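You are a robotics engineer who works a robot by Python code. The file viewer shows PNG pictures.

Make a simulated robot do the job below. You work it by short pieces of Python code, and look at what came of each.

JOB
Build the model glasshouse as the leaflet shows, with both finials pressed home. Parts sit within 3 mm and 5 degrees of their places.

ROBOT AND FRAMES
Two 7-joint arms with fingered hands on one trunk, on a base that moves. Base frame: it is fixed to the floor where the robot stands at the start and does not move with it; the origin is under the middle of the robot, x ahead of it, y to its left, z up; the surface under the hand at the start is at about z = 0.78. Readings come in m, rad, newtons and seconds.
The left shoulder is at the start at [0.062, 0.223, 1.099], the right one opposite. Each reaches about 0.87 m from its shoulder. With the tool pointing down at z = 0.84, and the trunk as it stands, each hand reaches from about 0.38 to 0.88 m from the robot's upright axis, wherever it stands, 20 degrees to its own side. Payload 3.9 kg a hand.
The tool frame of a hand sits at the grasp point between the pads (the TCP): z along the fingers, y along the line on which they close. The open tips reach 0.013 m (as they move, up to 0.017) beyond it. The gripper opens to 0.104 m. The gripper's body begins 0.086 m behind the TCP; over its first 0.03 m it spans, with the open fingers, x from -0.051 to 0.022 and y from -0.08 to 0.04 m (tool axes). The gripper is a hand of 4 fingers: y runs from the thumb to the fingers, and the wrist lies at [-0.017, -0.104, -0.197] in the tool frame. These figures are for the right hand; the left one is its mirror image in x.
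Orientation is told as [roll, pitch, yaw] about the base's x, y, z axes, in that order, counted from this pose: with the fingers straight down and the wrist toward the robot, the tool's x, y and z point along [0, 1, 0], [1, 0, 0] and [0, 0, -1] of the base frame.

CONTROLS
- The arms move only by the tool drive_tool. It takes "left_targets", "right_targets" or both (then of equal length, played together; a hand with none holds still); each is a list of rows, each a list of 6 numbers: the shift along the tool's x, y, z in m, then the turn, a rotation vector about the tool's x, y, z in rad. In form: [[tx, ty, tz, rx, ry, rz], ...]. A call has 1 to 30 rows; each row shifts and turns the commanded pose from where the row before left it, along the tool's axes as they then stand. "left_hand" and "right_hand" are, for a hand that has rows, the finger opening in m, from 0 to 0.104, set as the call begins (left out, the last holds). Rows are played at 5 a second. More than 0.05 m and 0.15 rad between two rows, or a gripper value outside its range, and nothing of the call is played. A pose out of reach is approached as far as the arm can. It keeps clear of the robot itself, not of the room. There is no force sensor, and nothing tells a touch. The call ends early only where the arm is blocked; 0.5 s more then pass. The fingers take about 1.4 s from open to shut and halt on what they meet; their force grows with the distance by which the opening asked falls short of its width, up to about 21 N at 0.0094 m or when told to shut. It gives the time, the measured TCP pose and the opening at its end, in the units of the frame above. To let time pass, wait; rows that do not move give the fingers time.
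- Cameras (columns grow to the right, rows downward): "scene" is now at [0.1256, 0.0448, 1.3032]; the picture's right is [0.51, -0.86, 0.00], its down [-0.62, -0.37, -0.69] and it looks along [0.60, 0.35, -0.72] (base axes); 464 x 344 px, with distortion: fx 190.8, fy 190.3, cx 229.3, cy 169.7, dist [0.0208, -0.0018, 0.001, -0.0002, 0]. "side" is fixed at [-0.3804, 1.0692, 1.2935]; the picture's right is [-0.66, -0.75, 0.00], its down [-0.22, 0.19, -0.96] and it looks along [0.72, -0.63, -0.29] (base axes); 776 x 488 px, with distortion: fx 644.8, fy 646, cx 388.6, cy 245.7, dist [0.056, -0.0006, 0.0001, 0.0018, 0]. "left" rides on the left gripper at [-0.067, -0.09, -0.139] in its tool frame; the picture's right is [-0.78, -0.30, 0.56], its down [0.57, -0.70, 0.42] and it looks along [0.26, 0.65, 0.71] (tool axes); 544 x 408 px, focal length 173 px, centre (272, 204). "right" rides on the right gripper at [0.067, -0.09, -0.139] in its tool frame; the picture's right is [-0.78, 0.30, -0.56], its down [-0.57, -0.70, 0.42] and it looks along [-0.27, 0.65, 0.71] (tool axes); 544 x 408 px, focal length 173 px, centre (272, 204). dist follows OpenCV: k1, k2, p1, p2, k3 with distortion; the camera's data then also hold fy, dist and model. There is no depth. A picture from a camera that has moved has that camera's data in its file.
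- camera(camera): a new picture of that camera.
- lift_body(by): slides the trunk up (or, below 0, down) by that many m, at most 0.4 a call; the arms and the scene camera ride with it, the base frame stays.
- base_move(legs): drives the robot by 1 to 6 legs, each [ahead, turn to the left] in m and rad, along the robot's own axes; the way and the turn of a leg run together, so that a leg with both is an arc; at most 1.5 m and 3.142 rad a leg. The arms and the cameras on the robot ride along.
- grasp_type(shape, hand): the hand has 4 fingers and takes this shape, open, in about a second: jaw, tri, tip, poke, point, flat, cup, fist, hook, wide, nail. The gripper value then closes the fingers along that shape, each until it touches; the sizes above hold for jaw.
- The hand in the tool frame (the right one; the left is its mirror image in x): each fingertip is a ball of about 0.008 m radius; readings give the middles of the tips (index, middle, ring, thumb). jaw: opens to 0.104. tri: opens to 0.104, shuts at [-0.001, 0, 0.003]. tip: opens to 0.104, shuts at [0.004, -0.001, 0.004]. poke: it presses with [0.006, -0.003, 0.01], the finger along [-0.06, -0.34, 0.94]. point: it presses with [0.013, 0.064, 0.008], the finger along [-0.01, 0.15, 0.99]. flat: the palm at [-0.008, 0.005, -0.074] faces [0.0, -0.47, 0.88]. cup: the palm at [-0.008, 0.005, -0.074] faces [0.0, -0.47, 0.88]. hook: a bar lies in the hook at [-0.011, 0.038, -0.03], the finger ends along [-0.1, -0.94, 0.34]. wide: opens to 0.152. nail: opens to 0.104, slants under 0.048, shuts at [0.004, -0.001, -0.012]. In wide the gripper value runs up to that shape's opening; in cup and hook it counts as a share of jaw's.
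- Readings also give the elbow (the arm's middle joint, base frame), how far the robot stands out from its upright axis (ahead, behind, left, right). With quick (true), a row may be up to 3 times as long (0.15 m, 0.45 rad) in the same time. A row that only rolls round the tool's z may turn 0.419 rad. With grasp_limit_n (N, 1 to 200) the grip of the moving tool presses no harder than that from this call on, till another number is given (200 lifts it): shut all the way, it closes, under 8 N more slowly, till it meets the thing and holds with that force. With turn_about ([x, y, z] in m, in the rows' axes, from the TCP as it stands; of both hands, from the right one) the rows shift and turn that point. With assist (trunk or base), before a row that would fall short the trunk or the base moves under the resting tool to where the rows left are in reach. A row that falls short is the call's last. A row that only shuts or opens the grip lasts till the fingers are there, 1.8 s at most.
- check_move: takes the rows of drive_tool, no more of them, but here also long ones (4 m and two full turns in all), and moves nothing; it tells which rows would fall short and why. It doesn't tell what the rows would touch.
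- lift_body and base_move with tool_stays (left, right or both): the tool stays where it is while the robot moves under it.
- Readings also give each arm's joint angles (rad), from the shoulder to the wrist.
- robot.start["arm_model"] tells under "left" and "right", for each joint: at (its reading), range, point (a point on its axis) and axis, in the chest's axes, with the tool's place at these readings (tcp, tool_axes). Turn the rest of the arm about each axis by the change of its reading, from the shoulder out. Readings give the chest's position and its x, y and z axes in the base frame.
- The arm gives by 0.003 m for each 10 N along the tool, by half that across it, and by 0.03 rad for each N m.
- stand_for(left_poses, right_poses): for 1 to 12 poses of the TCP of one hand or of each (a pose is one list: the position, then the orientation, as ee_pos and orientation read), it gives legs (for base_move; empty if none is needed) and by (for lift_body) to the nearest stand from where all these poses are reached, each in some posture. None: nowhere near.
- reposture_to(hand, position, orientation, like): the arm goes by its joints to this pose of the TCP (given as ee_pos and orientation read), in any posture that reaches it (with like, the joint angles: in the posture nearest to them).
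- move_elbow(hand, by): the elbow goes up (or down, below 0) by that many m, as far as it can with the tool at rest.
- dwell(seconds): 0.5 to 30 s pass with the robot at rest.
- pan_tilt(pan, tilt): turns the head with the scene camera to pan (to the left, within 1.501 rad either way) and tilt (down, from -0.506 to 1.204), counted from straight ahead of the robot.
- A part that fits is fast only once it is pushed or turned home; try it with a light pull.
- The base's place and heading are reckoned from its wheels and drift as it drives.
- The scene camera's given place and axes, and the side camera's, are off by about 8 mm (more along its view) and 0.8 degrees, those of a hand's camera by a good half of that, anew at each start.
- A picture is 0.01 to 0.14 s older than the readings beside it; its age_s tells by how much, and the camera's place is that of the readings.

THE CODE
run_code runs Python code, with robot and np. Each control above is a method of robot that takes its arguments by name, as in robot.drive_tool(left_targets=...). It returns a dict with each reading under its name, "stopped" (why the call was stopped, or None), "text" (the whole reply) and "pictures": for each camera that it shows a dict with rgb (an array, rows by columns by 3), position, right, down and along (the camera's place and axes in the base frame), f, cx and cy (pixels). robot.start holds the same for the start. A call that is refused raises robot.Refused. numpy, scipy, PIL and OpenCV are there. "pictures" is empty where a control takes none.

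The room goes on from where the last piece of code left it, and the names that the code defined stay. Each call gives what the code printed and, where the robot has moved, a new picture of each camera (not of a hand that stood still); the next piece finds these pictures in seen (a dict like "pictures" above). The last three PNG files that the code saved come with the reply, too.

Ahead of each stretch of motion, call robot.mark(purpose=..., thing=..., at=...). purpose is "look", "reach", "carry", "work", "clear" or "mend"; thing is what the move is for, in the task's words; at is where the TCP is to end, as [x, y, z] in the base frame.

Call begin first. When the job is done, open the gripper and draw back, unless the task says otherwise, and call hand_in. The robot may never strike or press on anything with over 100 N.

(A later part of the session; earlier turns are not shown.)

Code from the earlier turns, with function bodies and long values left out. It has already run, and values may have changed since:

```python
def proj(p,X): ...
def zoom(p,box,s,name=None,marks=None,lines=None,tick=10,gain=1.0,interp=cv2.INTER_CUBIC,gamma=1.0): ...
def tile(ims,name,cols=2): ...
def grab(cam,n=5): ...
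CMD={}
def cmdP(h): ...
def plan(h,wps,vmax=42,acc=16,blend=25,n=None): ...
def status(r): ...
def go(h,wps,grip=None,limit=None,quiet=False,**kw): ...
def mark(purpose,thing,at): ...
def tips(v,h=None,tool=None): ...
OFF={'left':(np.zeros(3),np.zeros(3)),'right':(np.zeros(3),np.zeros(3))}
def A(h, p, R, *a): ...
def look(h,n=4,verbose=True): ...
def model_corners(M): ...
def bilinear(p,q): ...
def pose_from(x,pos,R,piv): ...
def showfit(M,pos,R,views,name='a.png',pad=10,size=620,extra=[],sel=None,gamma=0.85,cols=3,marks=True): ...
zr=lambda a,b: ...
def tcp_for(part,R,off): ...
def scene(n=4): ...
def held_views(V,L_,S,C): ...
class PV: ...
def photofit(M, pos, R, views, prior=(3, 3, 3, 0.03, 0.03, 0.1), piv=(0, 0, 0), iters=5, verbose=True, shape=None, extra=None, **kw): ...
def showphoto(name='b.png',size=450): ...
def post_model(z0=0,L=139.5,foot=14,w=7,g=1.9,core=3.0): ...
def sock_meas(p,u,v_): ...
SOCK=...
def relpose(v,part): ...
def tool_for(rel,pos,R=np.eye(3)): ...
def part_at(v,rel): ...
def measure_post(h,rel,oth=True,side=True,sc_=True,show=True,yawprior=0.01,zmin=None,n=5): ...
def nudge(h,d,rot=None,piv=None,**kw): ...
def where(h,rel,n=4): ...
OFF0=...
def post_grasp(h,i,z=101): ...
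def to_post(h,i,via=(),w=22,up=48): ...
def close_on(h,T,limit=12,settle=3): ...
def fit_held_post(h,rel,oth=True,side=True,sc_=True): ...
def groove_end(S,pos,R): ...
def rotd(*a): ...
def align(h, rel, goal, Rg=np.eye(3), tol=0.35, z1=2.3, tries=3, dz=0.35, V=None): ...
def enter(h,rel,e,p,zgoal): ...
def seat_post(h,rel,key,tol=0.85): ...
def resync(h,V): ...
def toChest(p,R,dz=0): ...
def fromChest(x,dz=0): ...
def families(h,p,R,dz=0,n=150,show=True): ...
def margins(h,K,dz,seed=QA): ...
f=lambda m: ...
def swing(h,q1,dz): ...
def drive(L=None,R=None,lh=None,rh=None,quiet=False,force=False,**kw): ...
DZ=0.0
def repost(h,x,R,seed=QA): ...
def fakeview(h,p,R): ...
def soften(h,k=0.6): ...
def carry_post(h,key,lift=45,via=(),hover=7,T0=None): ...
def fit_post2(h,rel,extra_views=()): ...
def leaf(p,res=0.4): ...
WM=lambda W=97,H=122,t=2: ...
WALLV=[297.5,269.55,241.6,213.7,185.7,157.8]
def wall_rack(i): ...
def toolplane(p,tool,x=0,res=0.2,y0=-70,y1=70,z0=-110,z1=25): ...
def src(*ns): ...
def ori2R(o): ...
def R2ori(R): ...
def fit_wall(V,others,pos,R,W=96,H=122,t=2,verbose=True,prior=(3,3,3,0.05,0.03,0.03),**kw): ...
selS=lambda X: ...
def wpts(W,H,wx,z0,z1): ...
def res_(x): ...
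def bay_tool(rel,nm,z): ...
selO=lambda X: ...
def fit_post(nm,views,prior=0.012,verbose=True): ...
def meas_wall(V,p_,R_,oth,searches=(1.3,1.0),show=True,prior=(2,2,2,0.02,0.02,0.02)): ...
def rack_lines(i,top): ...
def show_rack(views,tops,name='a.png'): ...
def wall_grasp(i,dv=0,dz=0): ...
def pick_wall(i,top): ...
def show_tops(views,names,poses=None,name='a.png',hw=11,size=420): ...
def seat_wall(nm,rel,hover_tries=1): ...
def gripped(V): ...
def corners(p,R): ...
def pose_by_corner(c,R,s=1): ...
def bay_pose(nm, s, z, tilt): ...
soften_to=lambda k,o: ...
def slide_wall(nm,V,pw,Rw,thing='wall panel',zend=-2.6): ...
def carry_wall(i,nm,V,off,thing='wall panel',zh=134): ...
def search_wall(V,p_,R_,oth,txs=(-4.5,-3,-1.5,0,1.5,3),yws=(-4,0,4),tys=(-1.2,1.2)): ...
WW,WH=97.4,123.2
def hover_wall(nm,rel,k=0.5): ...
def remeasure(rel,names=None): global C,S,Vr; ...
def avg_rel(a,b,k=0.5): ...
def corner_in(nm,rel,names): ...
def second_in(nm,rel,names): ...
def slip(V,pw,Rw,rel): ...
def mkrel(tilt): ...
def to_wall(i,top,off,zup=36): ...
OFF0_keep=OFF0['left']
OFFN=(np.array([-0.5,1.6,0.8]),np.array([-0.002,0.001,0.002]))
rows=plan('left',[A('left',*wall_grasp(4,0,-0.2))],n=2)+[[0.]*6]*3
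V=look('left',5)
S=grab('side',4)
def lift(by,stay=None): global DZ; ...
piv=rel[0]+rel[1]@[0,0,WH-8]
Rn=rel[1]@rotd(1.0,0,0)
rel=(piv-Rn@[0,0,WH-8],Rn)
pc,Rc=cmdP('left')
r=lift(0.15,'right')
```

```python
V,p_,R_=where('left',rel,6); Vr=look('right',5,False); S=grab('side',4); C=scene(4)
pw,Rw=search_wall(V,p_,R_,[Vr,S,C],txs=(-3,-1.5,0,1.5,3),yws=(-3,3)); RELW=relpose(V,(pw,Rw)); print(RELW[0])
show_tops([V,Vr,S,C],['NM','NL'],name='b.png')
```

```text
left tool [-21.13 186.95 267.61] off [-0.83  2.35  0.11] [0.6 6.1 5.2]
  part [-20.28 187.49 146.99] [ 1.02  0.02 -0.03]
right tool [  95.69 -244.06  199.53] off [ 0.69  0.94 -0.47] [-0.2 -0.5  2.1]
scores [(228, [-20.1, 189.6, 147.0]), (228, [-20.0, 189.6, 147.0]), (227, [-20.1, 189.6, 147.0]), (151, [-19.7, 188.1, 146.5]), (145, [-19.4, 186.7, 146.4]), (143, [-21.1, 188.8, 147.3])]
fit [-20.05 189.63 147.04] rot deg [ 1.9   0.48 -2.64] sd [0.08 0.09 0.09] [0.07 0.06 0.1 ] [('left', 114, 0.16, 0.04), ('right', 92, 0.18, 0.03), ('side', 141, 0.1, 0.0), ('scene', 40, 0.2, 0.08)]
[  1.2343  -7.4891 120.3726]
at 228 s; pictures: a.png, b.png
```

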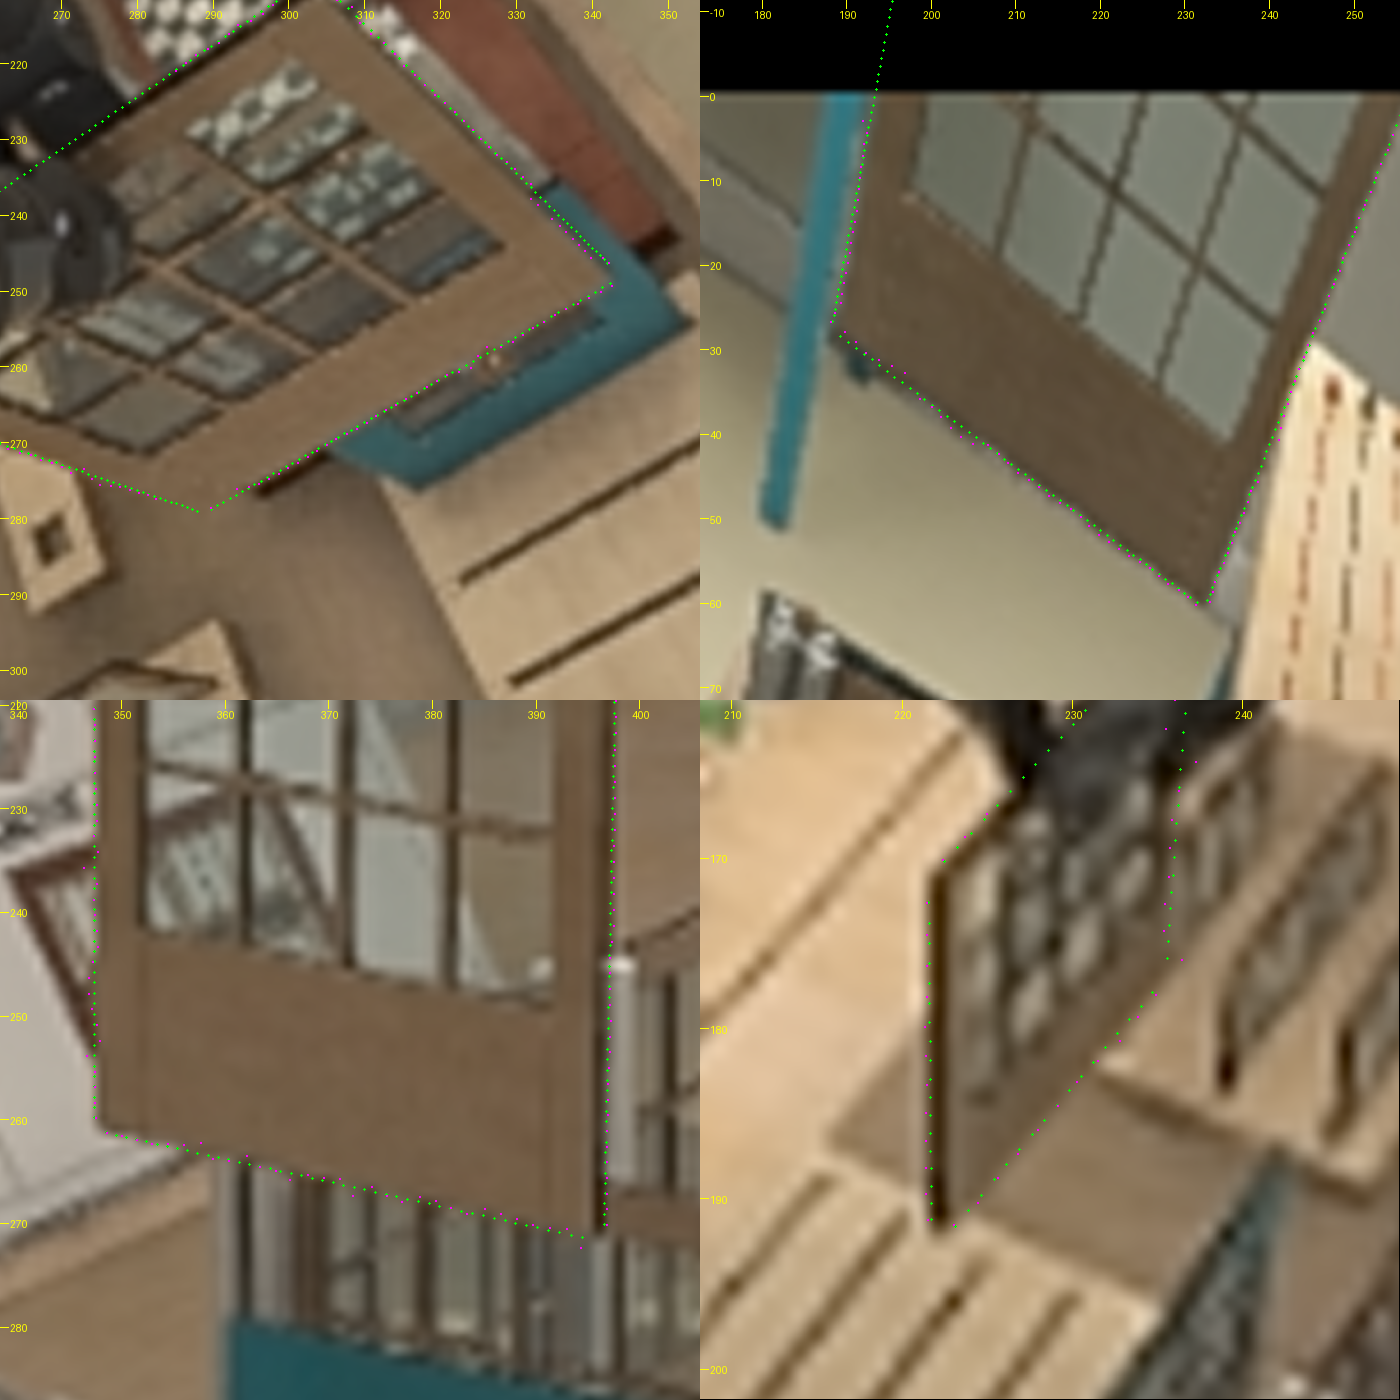

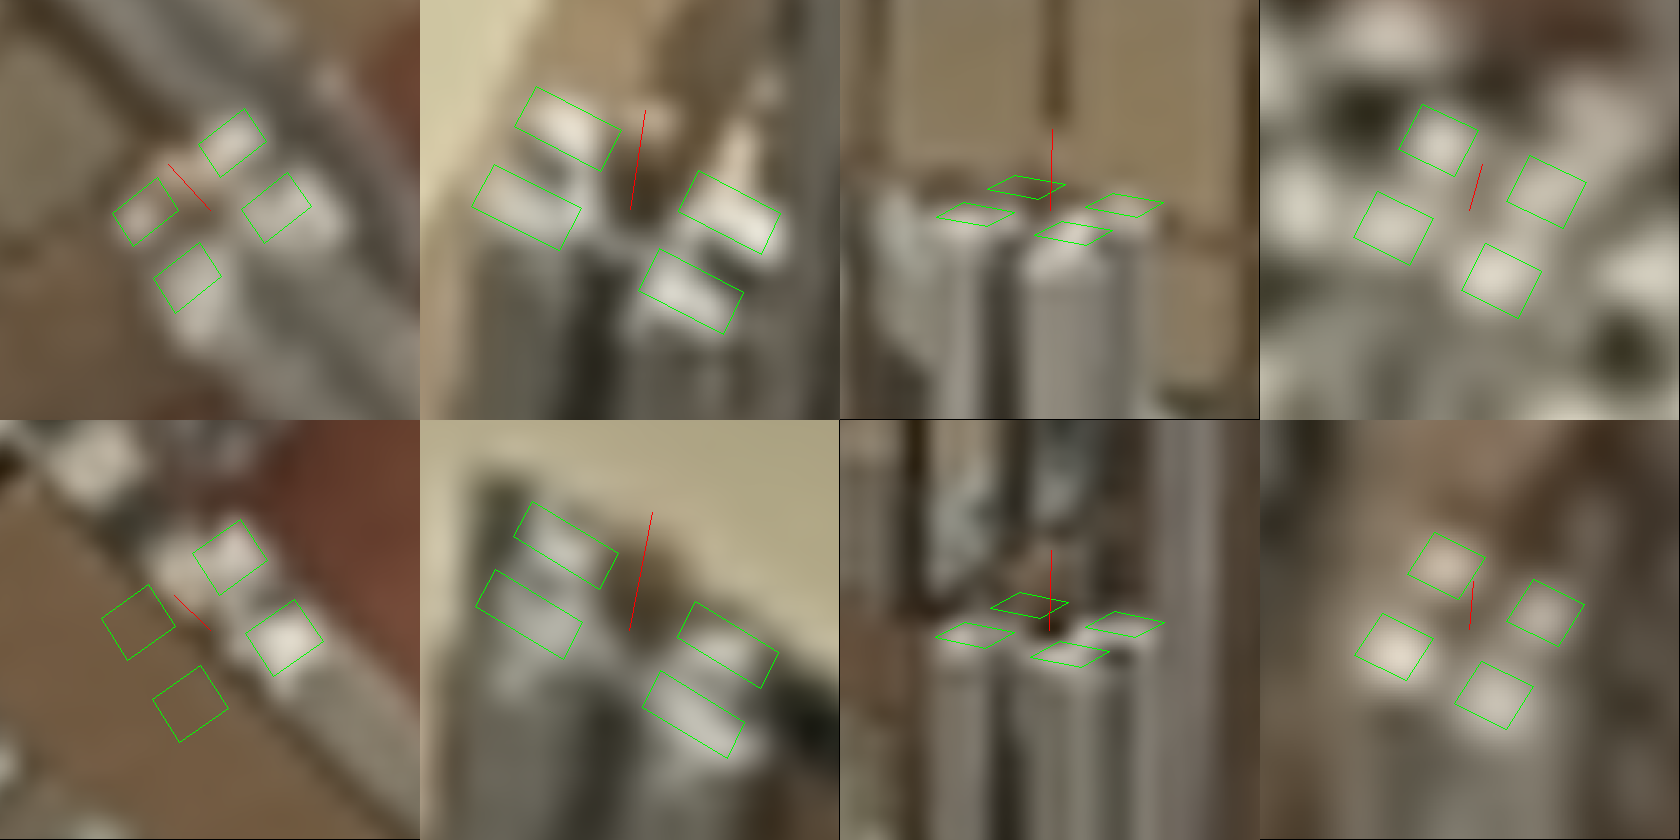

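```python
OFFM=(np.array([-1.2,1.4,0.3]),np.array([0.0005,0.003,0.002])); OFF['left']=OFFM
Tb=tool_for(RELW,*bay_pose('NL',48.4,132.0,2.0))
go('left',[A('left',Tb[0]+[0,0,13],Tb[1],32),A('left',*Tb,8)],blend=8,quiet=True)
V,pw,Rw=remeasure(RELW); d_=slip(V,pw,Rw,RELW)
```

```text
left tool [-53.92  54.64 254.95] off [-1.36  1.77  0.97] [ 0.7  1.9 -0.7]
  part [-52.55  52.53 134.37] [-1.61  1.51 89.83]
right tool [  95.95 -243.78  199.97] off [ 0.95  1.22 -0.03] [ 0.1 -0.9  1.4]
fit [-53.09  53.99 134.24] rot deg [-1.14  1.31 89.66] sd [0.06 0.08 0.11] [0.08 0.05 0.07] [('left', 118, 0.15, 0.06), ('right', 113, 0.11, -0.11), ('side', 99, 0.17, 0.05), ('scene', 46, 0.34, -0.03)]
corners [[-52.81, 102.68, 132.91], [-53.37, 5.31, 135.57]]
slip [ 1.47 -0.54  0.04]
at 232 s; pictures: scene, left, side, a.png
```

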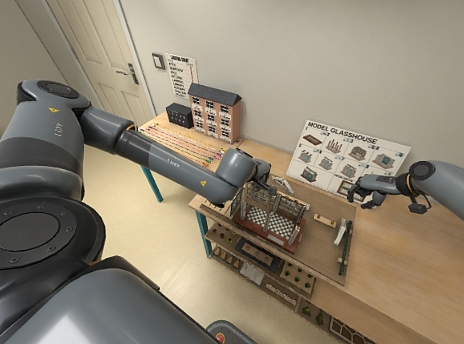

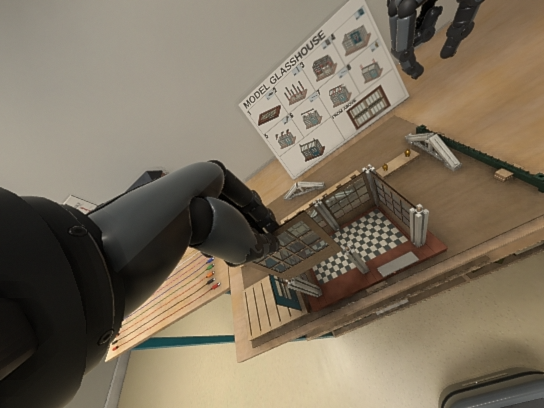

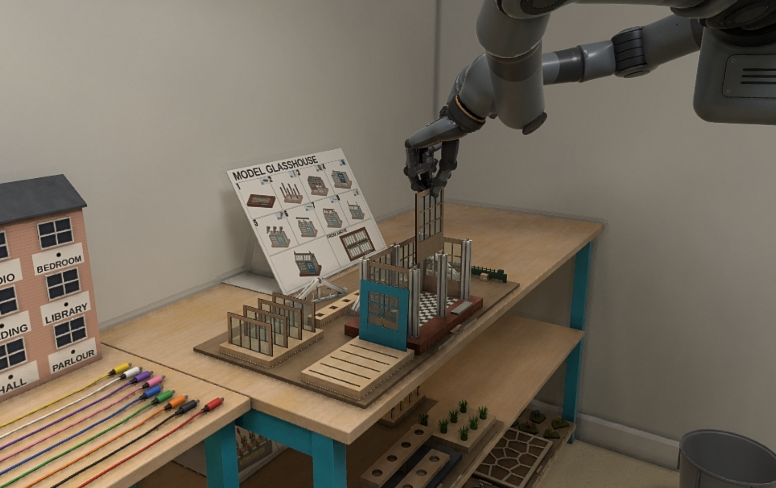

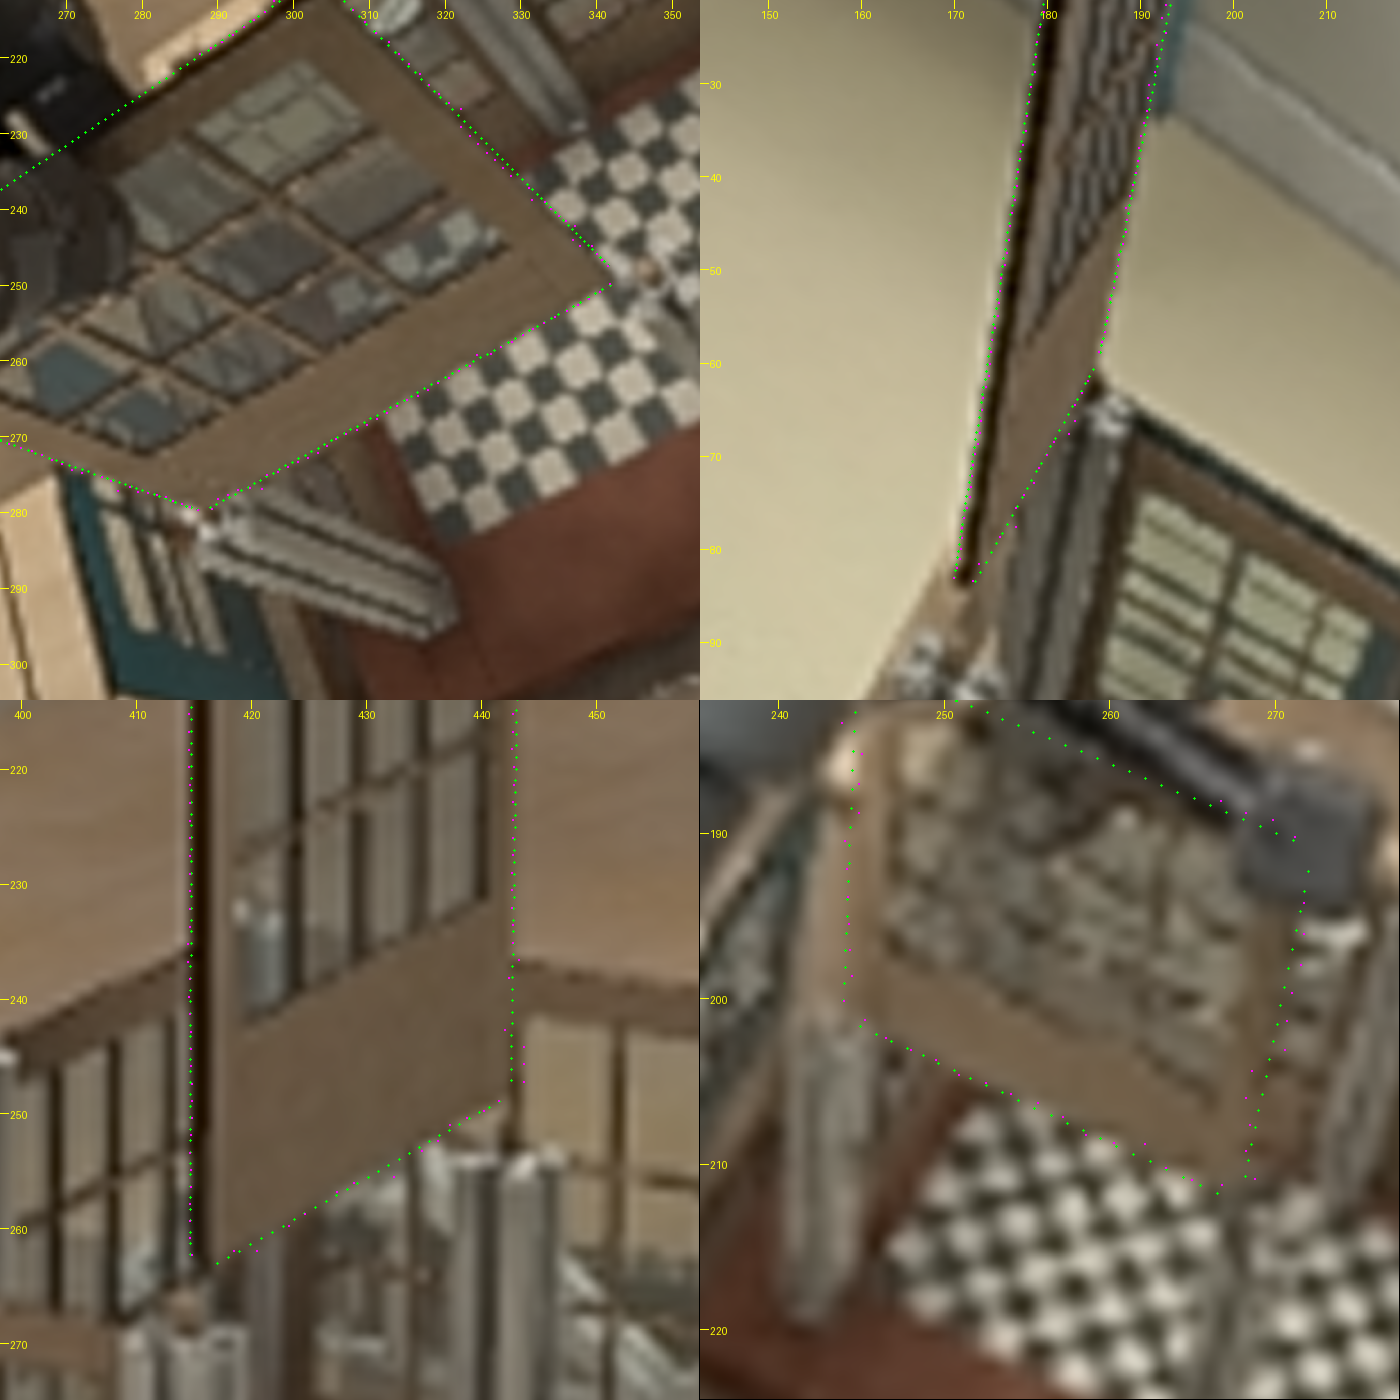

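```python
RELW=relpose(V,(pw,Rw)); soften_to(0.5,OFFM); OFFM=OFF['left']
def corner_in(nm,rel,names):
    go('left',[A('left',*tool_for(rel,*bay_pose(nm,48.1,130.5,2.0)),3),A('left',*tool_for(rel,*bay_pose(nm,48.1,125,2.0)),3),A('left',*tool_for(rel,*bay_pose(nm,48.1,120.0,2.0)),2)],acc=3,blend=0.5,quiet=True)
    return remeasure(rel,names)
V,pw,Rw=corner_in('NL',RELW,['NL','NM']); d_=slip(V,pw,Rw,RELW)
if corners(pw,Rw)[0][2]<121.6 and np.abs(d_).max()<1.2:
    soften_to(0.5,OFFM); V,pw,Rw=second_in('NL',RELW,['NL','NM']); d_=slip(V,pw,Rw,RELW)
```

```text
left tool [-54.2   53.34 242.25] off [-1.89  1.54  0.48] [ 3.2 -0.5  4. ]
  part [-52.77  52.1  121.55] [-1.59  1.32 90.18]
right tool [  95.74 -243.78  199.79] off [ 0.74  1.22 -0.21] [ 0.5 -0.6  1.4]
fit [-52.53  52.24 121.05] rot deg [-1.61  1.33 90.28] sd [0.06 0.09 0.11] [0.09 0.05 0.07] [('left', 114, 0.16, 0.1), ('right', 107, 0.08, -0.02), ('side', 92, 0.15, -0.0), ('scene', 37, 0.3, 0.04)]
corners [[-52.77, 100.91, 119.46], [-52.28, 3.57, 122.64]]
slip [0.16 0.21 0.51]
left tool [-54.16  49.81 234.68] off [-2.16  1.43  1.06] [-1.1  6.7  3. ]
  part [-53.78  52.1  113.99] [ 0.12  0.39 90.04]
right tool [  95.64 -243.66  199.85] off [ 0.64  1.34 -0.15] [ 0.3 -0.7  1.2]
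fit [-52.44  52.78 112.09] rot deg [ 0.19  0.15 88.94] sd [0.06 0.12 0.13] [0.14 0.06 0.1 ] [('left', 101, 0.31, 0.04), ('right', 100, 0.2, -0.2), ('side', 86, 0.15, -0.35), ('scene', 34, 0.49, -0.05)]
corners [[-51.54, 101.47, 112.11], [-53.34, 4.09, 112.07]]
slip [0.68 1.21 1.99]
at 236 s; pictures: scene, left, side, a.png, b.png
```

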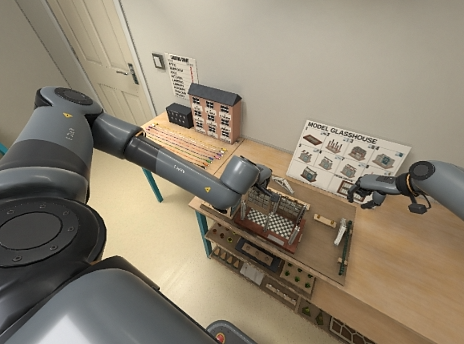

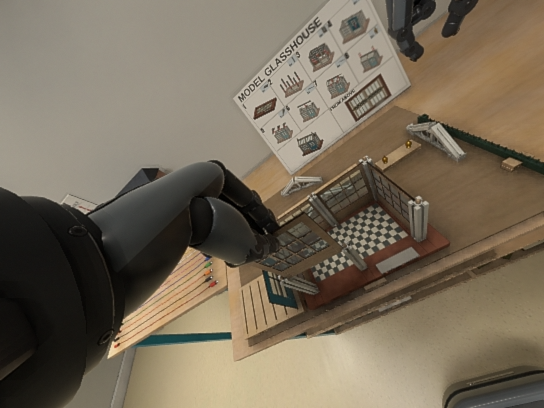

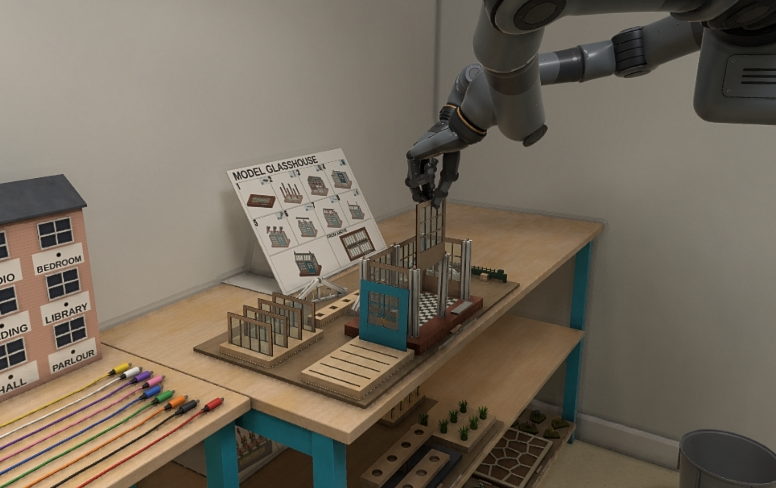

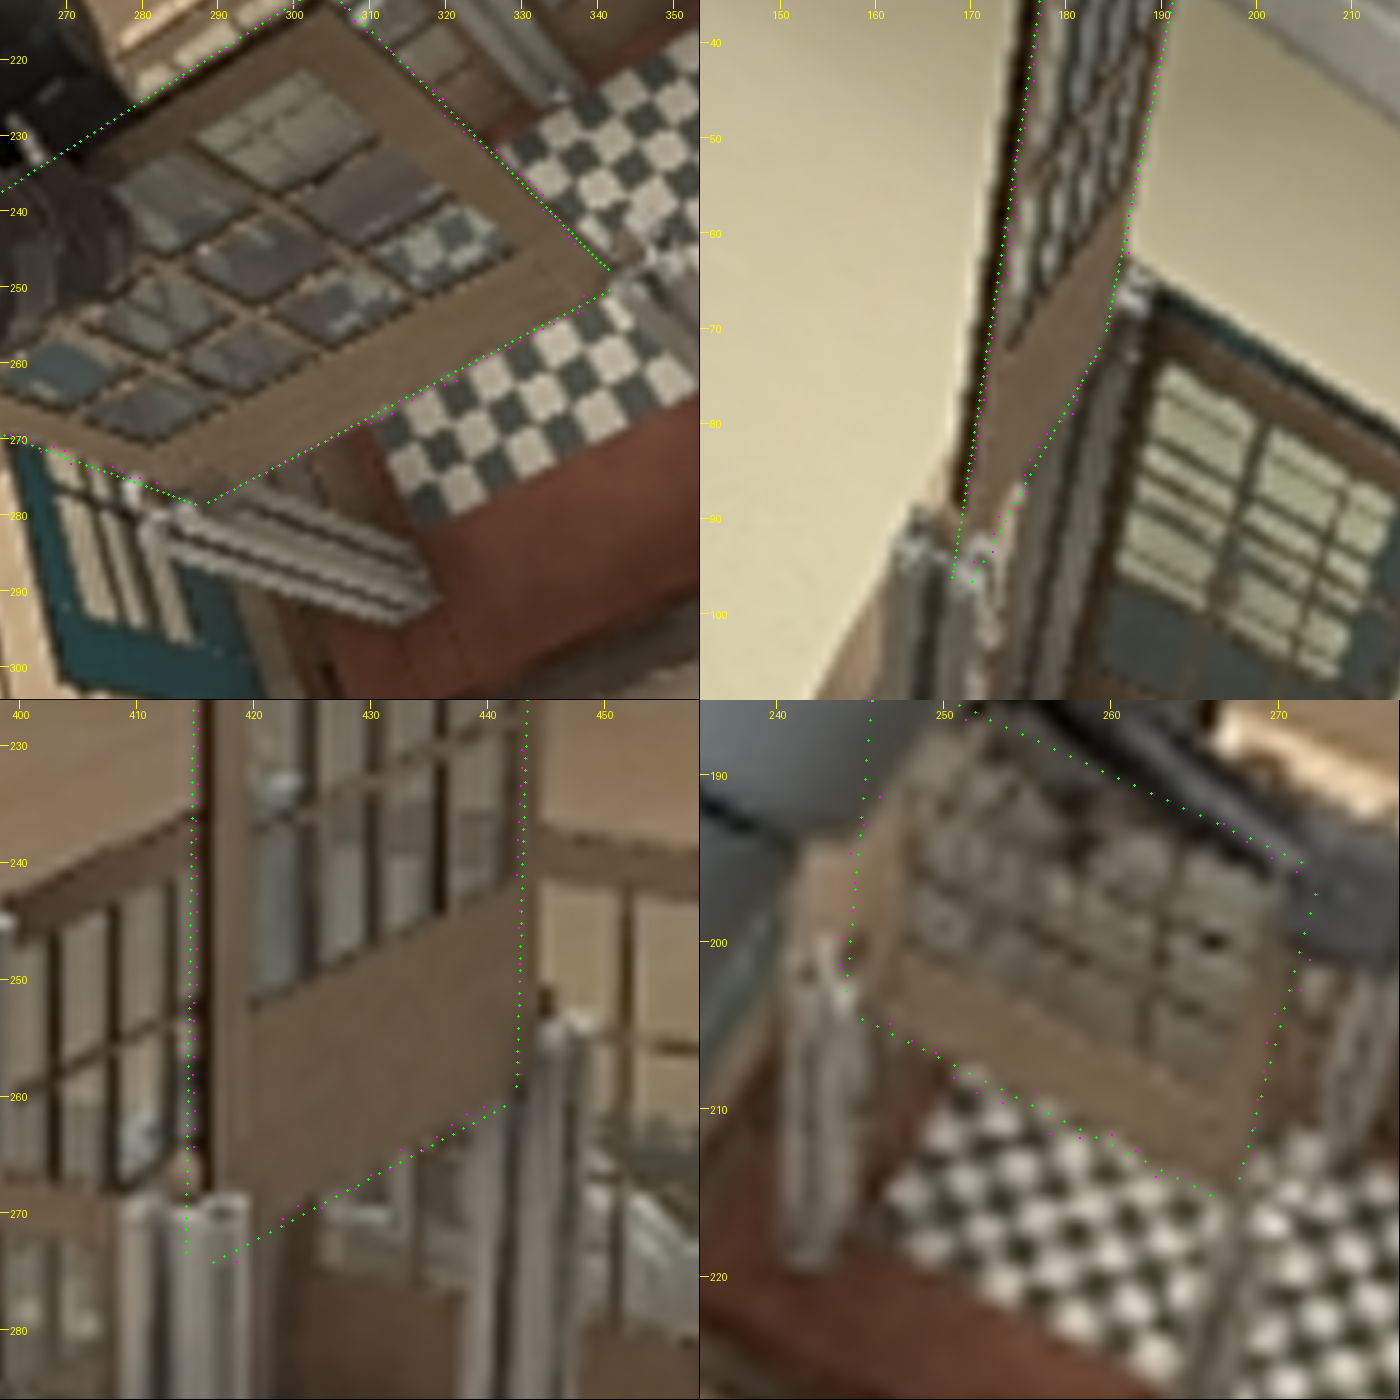

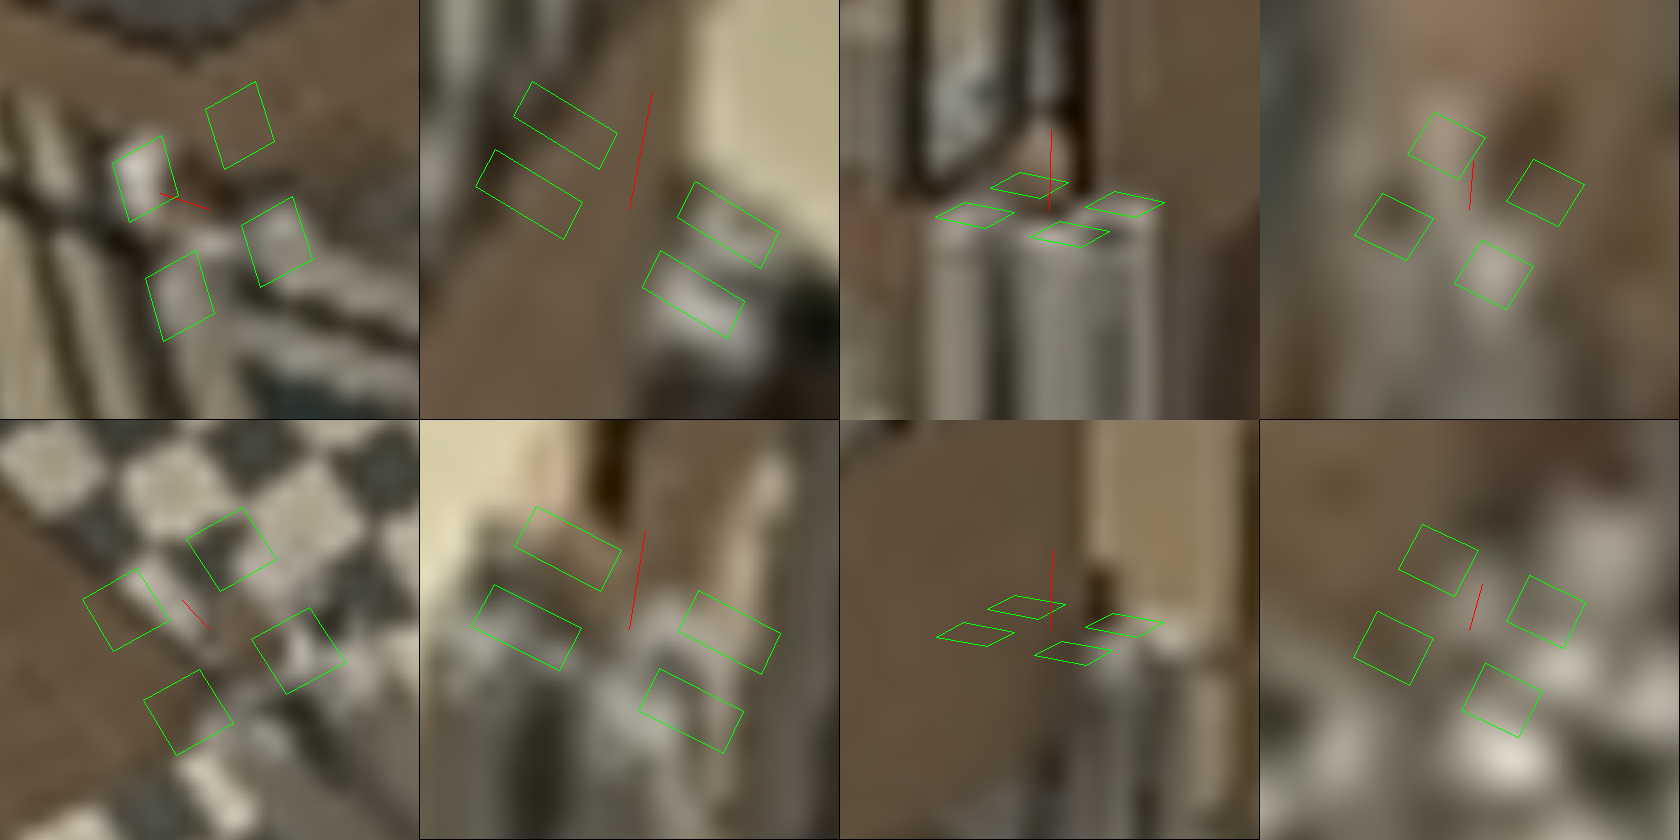

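```python
Vr=look('right',8,False); S=grab('side',6); C=scene(6); V=look('left',8,False); p_,R_=part_at(V,RELW)
for yw in(-1.5,-3,-4.5):
    for tx in(0,1):
        piv=p_+R_@[0,0,WH-8]; Ri=R_@rotd(tx,0,yw); p2_,R2_=meas_wall(V,piv-Ri@[0,0,WH-8]-[0,0,0.7],Ri,[Vr,S,C],show=False,searches=(1.5,1.0)); print('   ',np.round(corners(p2_,R2_),1).tolist())
ims=[]
for vw,hw in((V,18),(Vr,14),(S,14),(C,9)):
    q=proj(vw,np.r_[SOCK['NM'][:2],118])[0]; ims.append(zoom(vw,(q[0]-hw,q[1]-hw,q[0]+hw,q[1]+hw),400/hw,tick=5,gamma=0.9))
tile(ims,'a.png',2)
print(V['read']['left_fingertips'])
```

```text
right tool [  95.68 -243.68  199.86] off [ 0.68  1.32 -0.14] [ 0.3 -0.7  1.4]
left tool [-54.16  49.81 234.69] off [-2.17  1.43  1.07] [-1.1  6.6  3. ]
fit [-53.32  50.24 114.02] rot deg [-0.98  0.8  87.78] sd [0.06 0.09 0.11] [0.1  0.05 0.08] [('left', 104, 0.13, 0.1), ('right', 98, 0.1, 0.0), ('side', 90, 0.08, 0.09), ('scene', 32, 0.52, -0.03)]
    [[-51.4, 98.9, 113.1], [-55.2, 1.6, 115.0]]
fit [-53.35  50.31 114.04] rot deg [-0.94  0.79 87.77] sd [0.06 0.09 0.11] [0.1  0.05 0.08] [('left', 104, 0.13, 0.09), ('right', 96, 0.09, -0.0), ('side', 90, 0.09, 0.09), ('scene', 32, 0.51, 0.02)]
    [[-51.5, 99.0, 113.1], [-55.2, 1.7, 115.0]]
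fit [-53.32  50.24 114.02] rot deg [-0.98  0.8  87.77] sd [0.06 0.09 0.11] [0.1  0.05 0.08] [('left', 104, 0.13, 0.1), ('right', 98, 0.09, -0.0), ('side', 90, 0.08, 0.09), ('scene', 32, 0.52, -0.03)]
    [[-51.4, 98.9, 113.1], [-55.2, 1.6, 115.0]]
fit [-53.34  50.31 114.07] rot deg [-0.95  0.79 87.77] sd [0.06 0.09 0.11] [0.1  0.05 0.08] [('left', 104, 0.13, 0.1), ('right', 95, 0.09, -0.01), ('side', 90, 0.09, 0.09), ('scene', 32, 0.52, -0.03)]
    [[-51.4, 99.0, 113.1], [-55.2, 1.7, 115.0]]
fit [-53.18  51.05 111.84] rot deg [-0.65  0.2  87.8 ] sd [0.06 0.1  0.13] [0.12 0.06 0.09] [('left', 104, 0.22, -0.19), ('right', 99, 0.12, -0.06), ('side', 89, 0.15, 0.09), ('scene', 32, 0.49, 0.03)]
    [[-51.3, 99.7, 111.4], [-55.0, 2.4, 112.3]]
fit [-54.75  52.01 113.99] rot deg [-0.04  0.26 86.29] sd [0.07 0.14 0.13] [0.14 0.06 0.1 ] [('left', 94, 0.26, -0.14), ('right', 84, 0.19, 0.02), ('side', 86, 0.26, -0.2), ('scene', 32, 0.32, 0.06)]
    [[-51.6, 100.6, 113.8], [-57.9, 3.4, 114.2]]
[[-0.0067, 0.006, 0.0032], [0.0112, 0.0067, 0.0048], [0.0306, -0.0038, -0.0643], [0.0017, -0.0081, 0.0026]]
at 236 s; pictures: a.png
```

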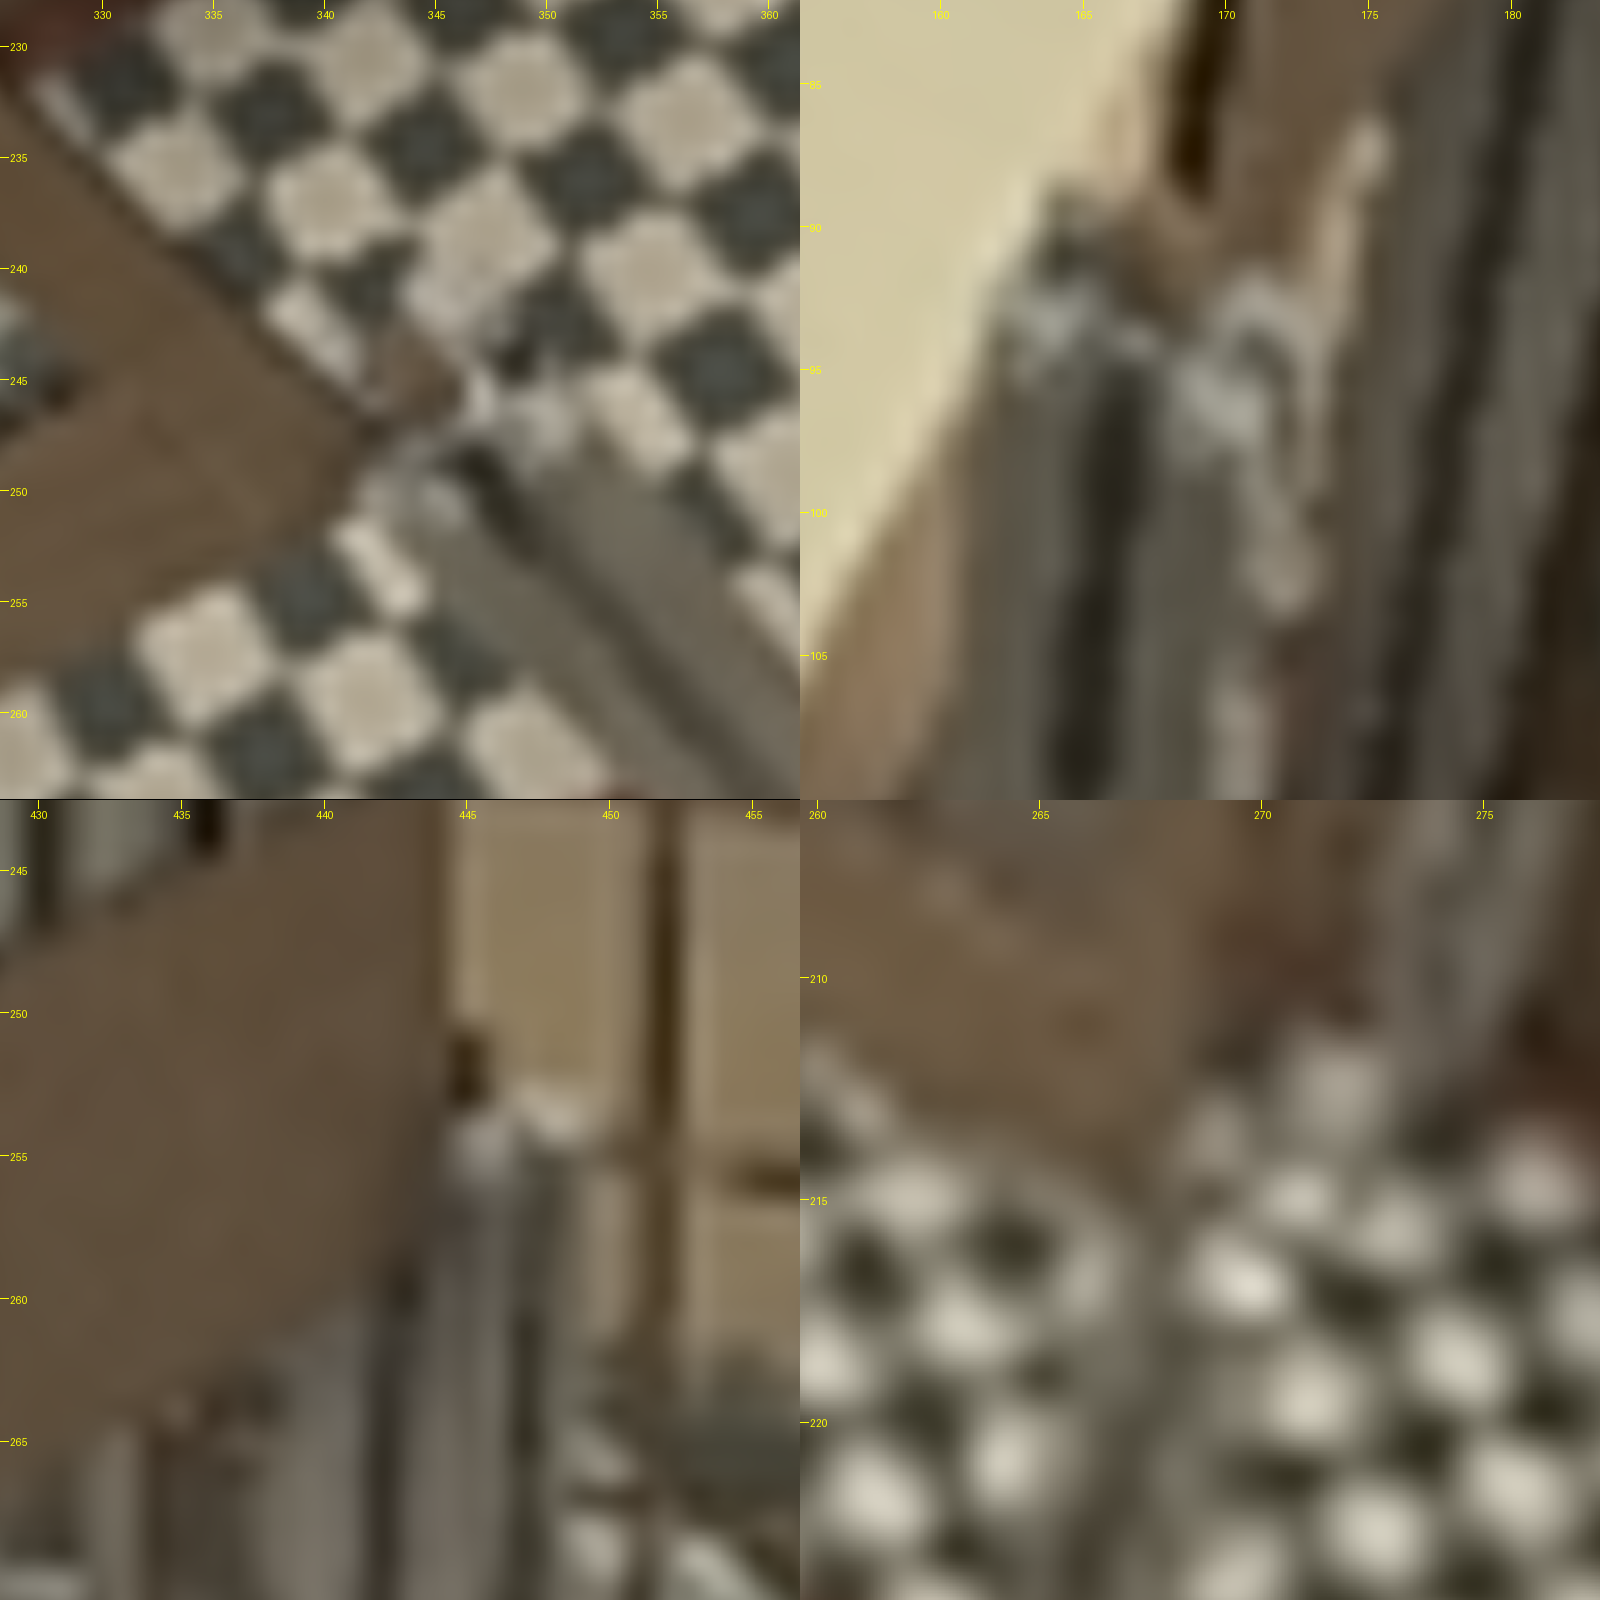

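```python
OFFM=(np.array([-1.9,1.5,0.7]),np.array([0.001,0.003,0.003])); OFF['left']=OFFM
mark('mend','wall panel',bay_tool(RELW,'NL',117)[0])
pc,Rc=cmdP('left')
go('left',[(pc+[0.2,0.2,2.5],Rc),A('left',*tool_for(RELW,*bay_pose('NL',49.0,117.0,0.2)))],vmax=2,acc=3,blend=0.5,quiet=True)
V,pw,Rw=remeasure(RELW,['NL','NM']); d_=slip(V,pw,Rw,RELW)
```

```text
left tool [-53.39  49.24 237.2 ] off [-1.71  0.27  0.04] [2.9 8.8 4.2]
  part [-53.04  51.71 116.51] [ 0.19  0.33 90.07]
right tool [  95.83 -243.84  199.76] off [ 0.83  1.16 -0.24] [ 0.6 -0.6  1.4]
fit [-52.88  49.75 116.1 ] rot deg [-0.81  1.07 87.95] sd [0.06 0.09 0.11] [0.09 0.05 0.08] [('left', 106, 0.19, 0.1), ('right', 104, 0.08, -0.08), ('side', 93, 0.13, 0.04), ('scene', 33, 0.43, -0.16)]
corners [[-51.14, 98.4, 115.07], [-54.61, 1.09, 117.13]]
slip [-1.96  0.12  0.42]
at 237 s; pictures: scene, side, a.png, b.png
```

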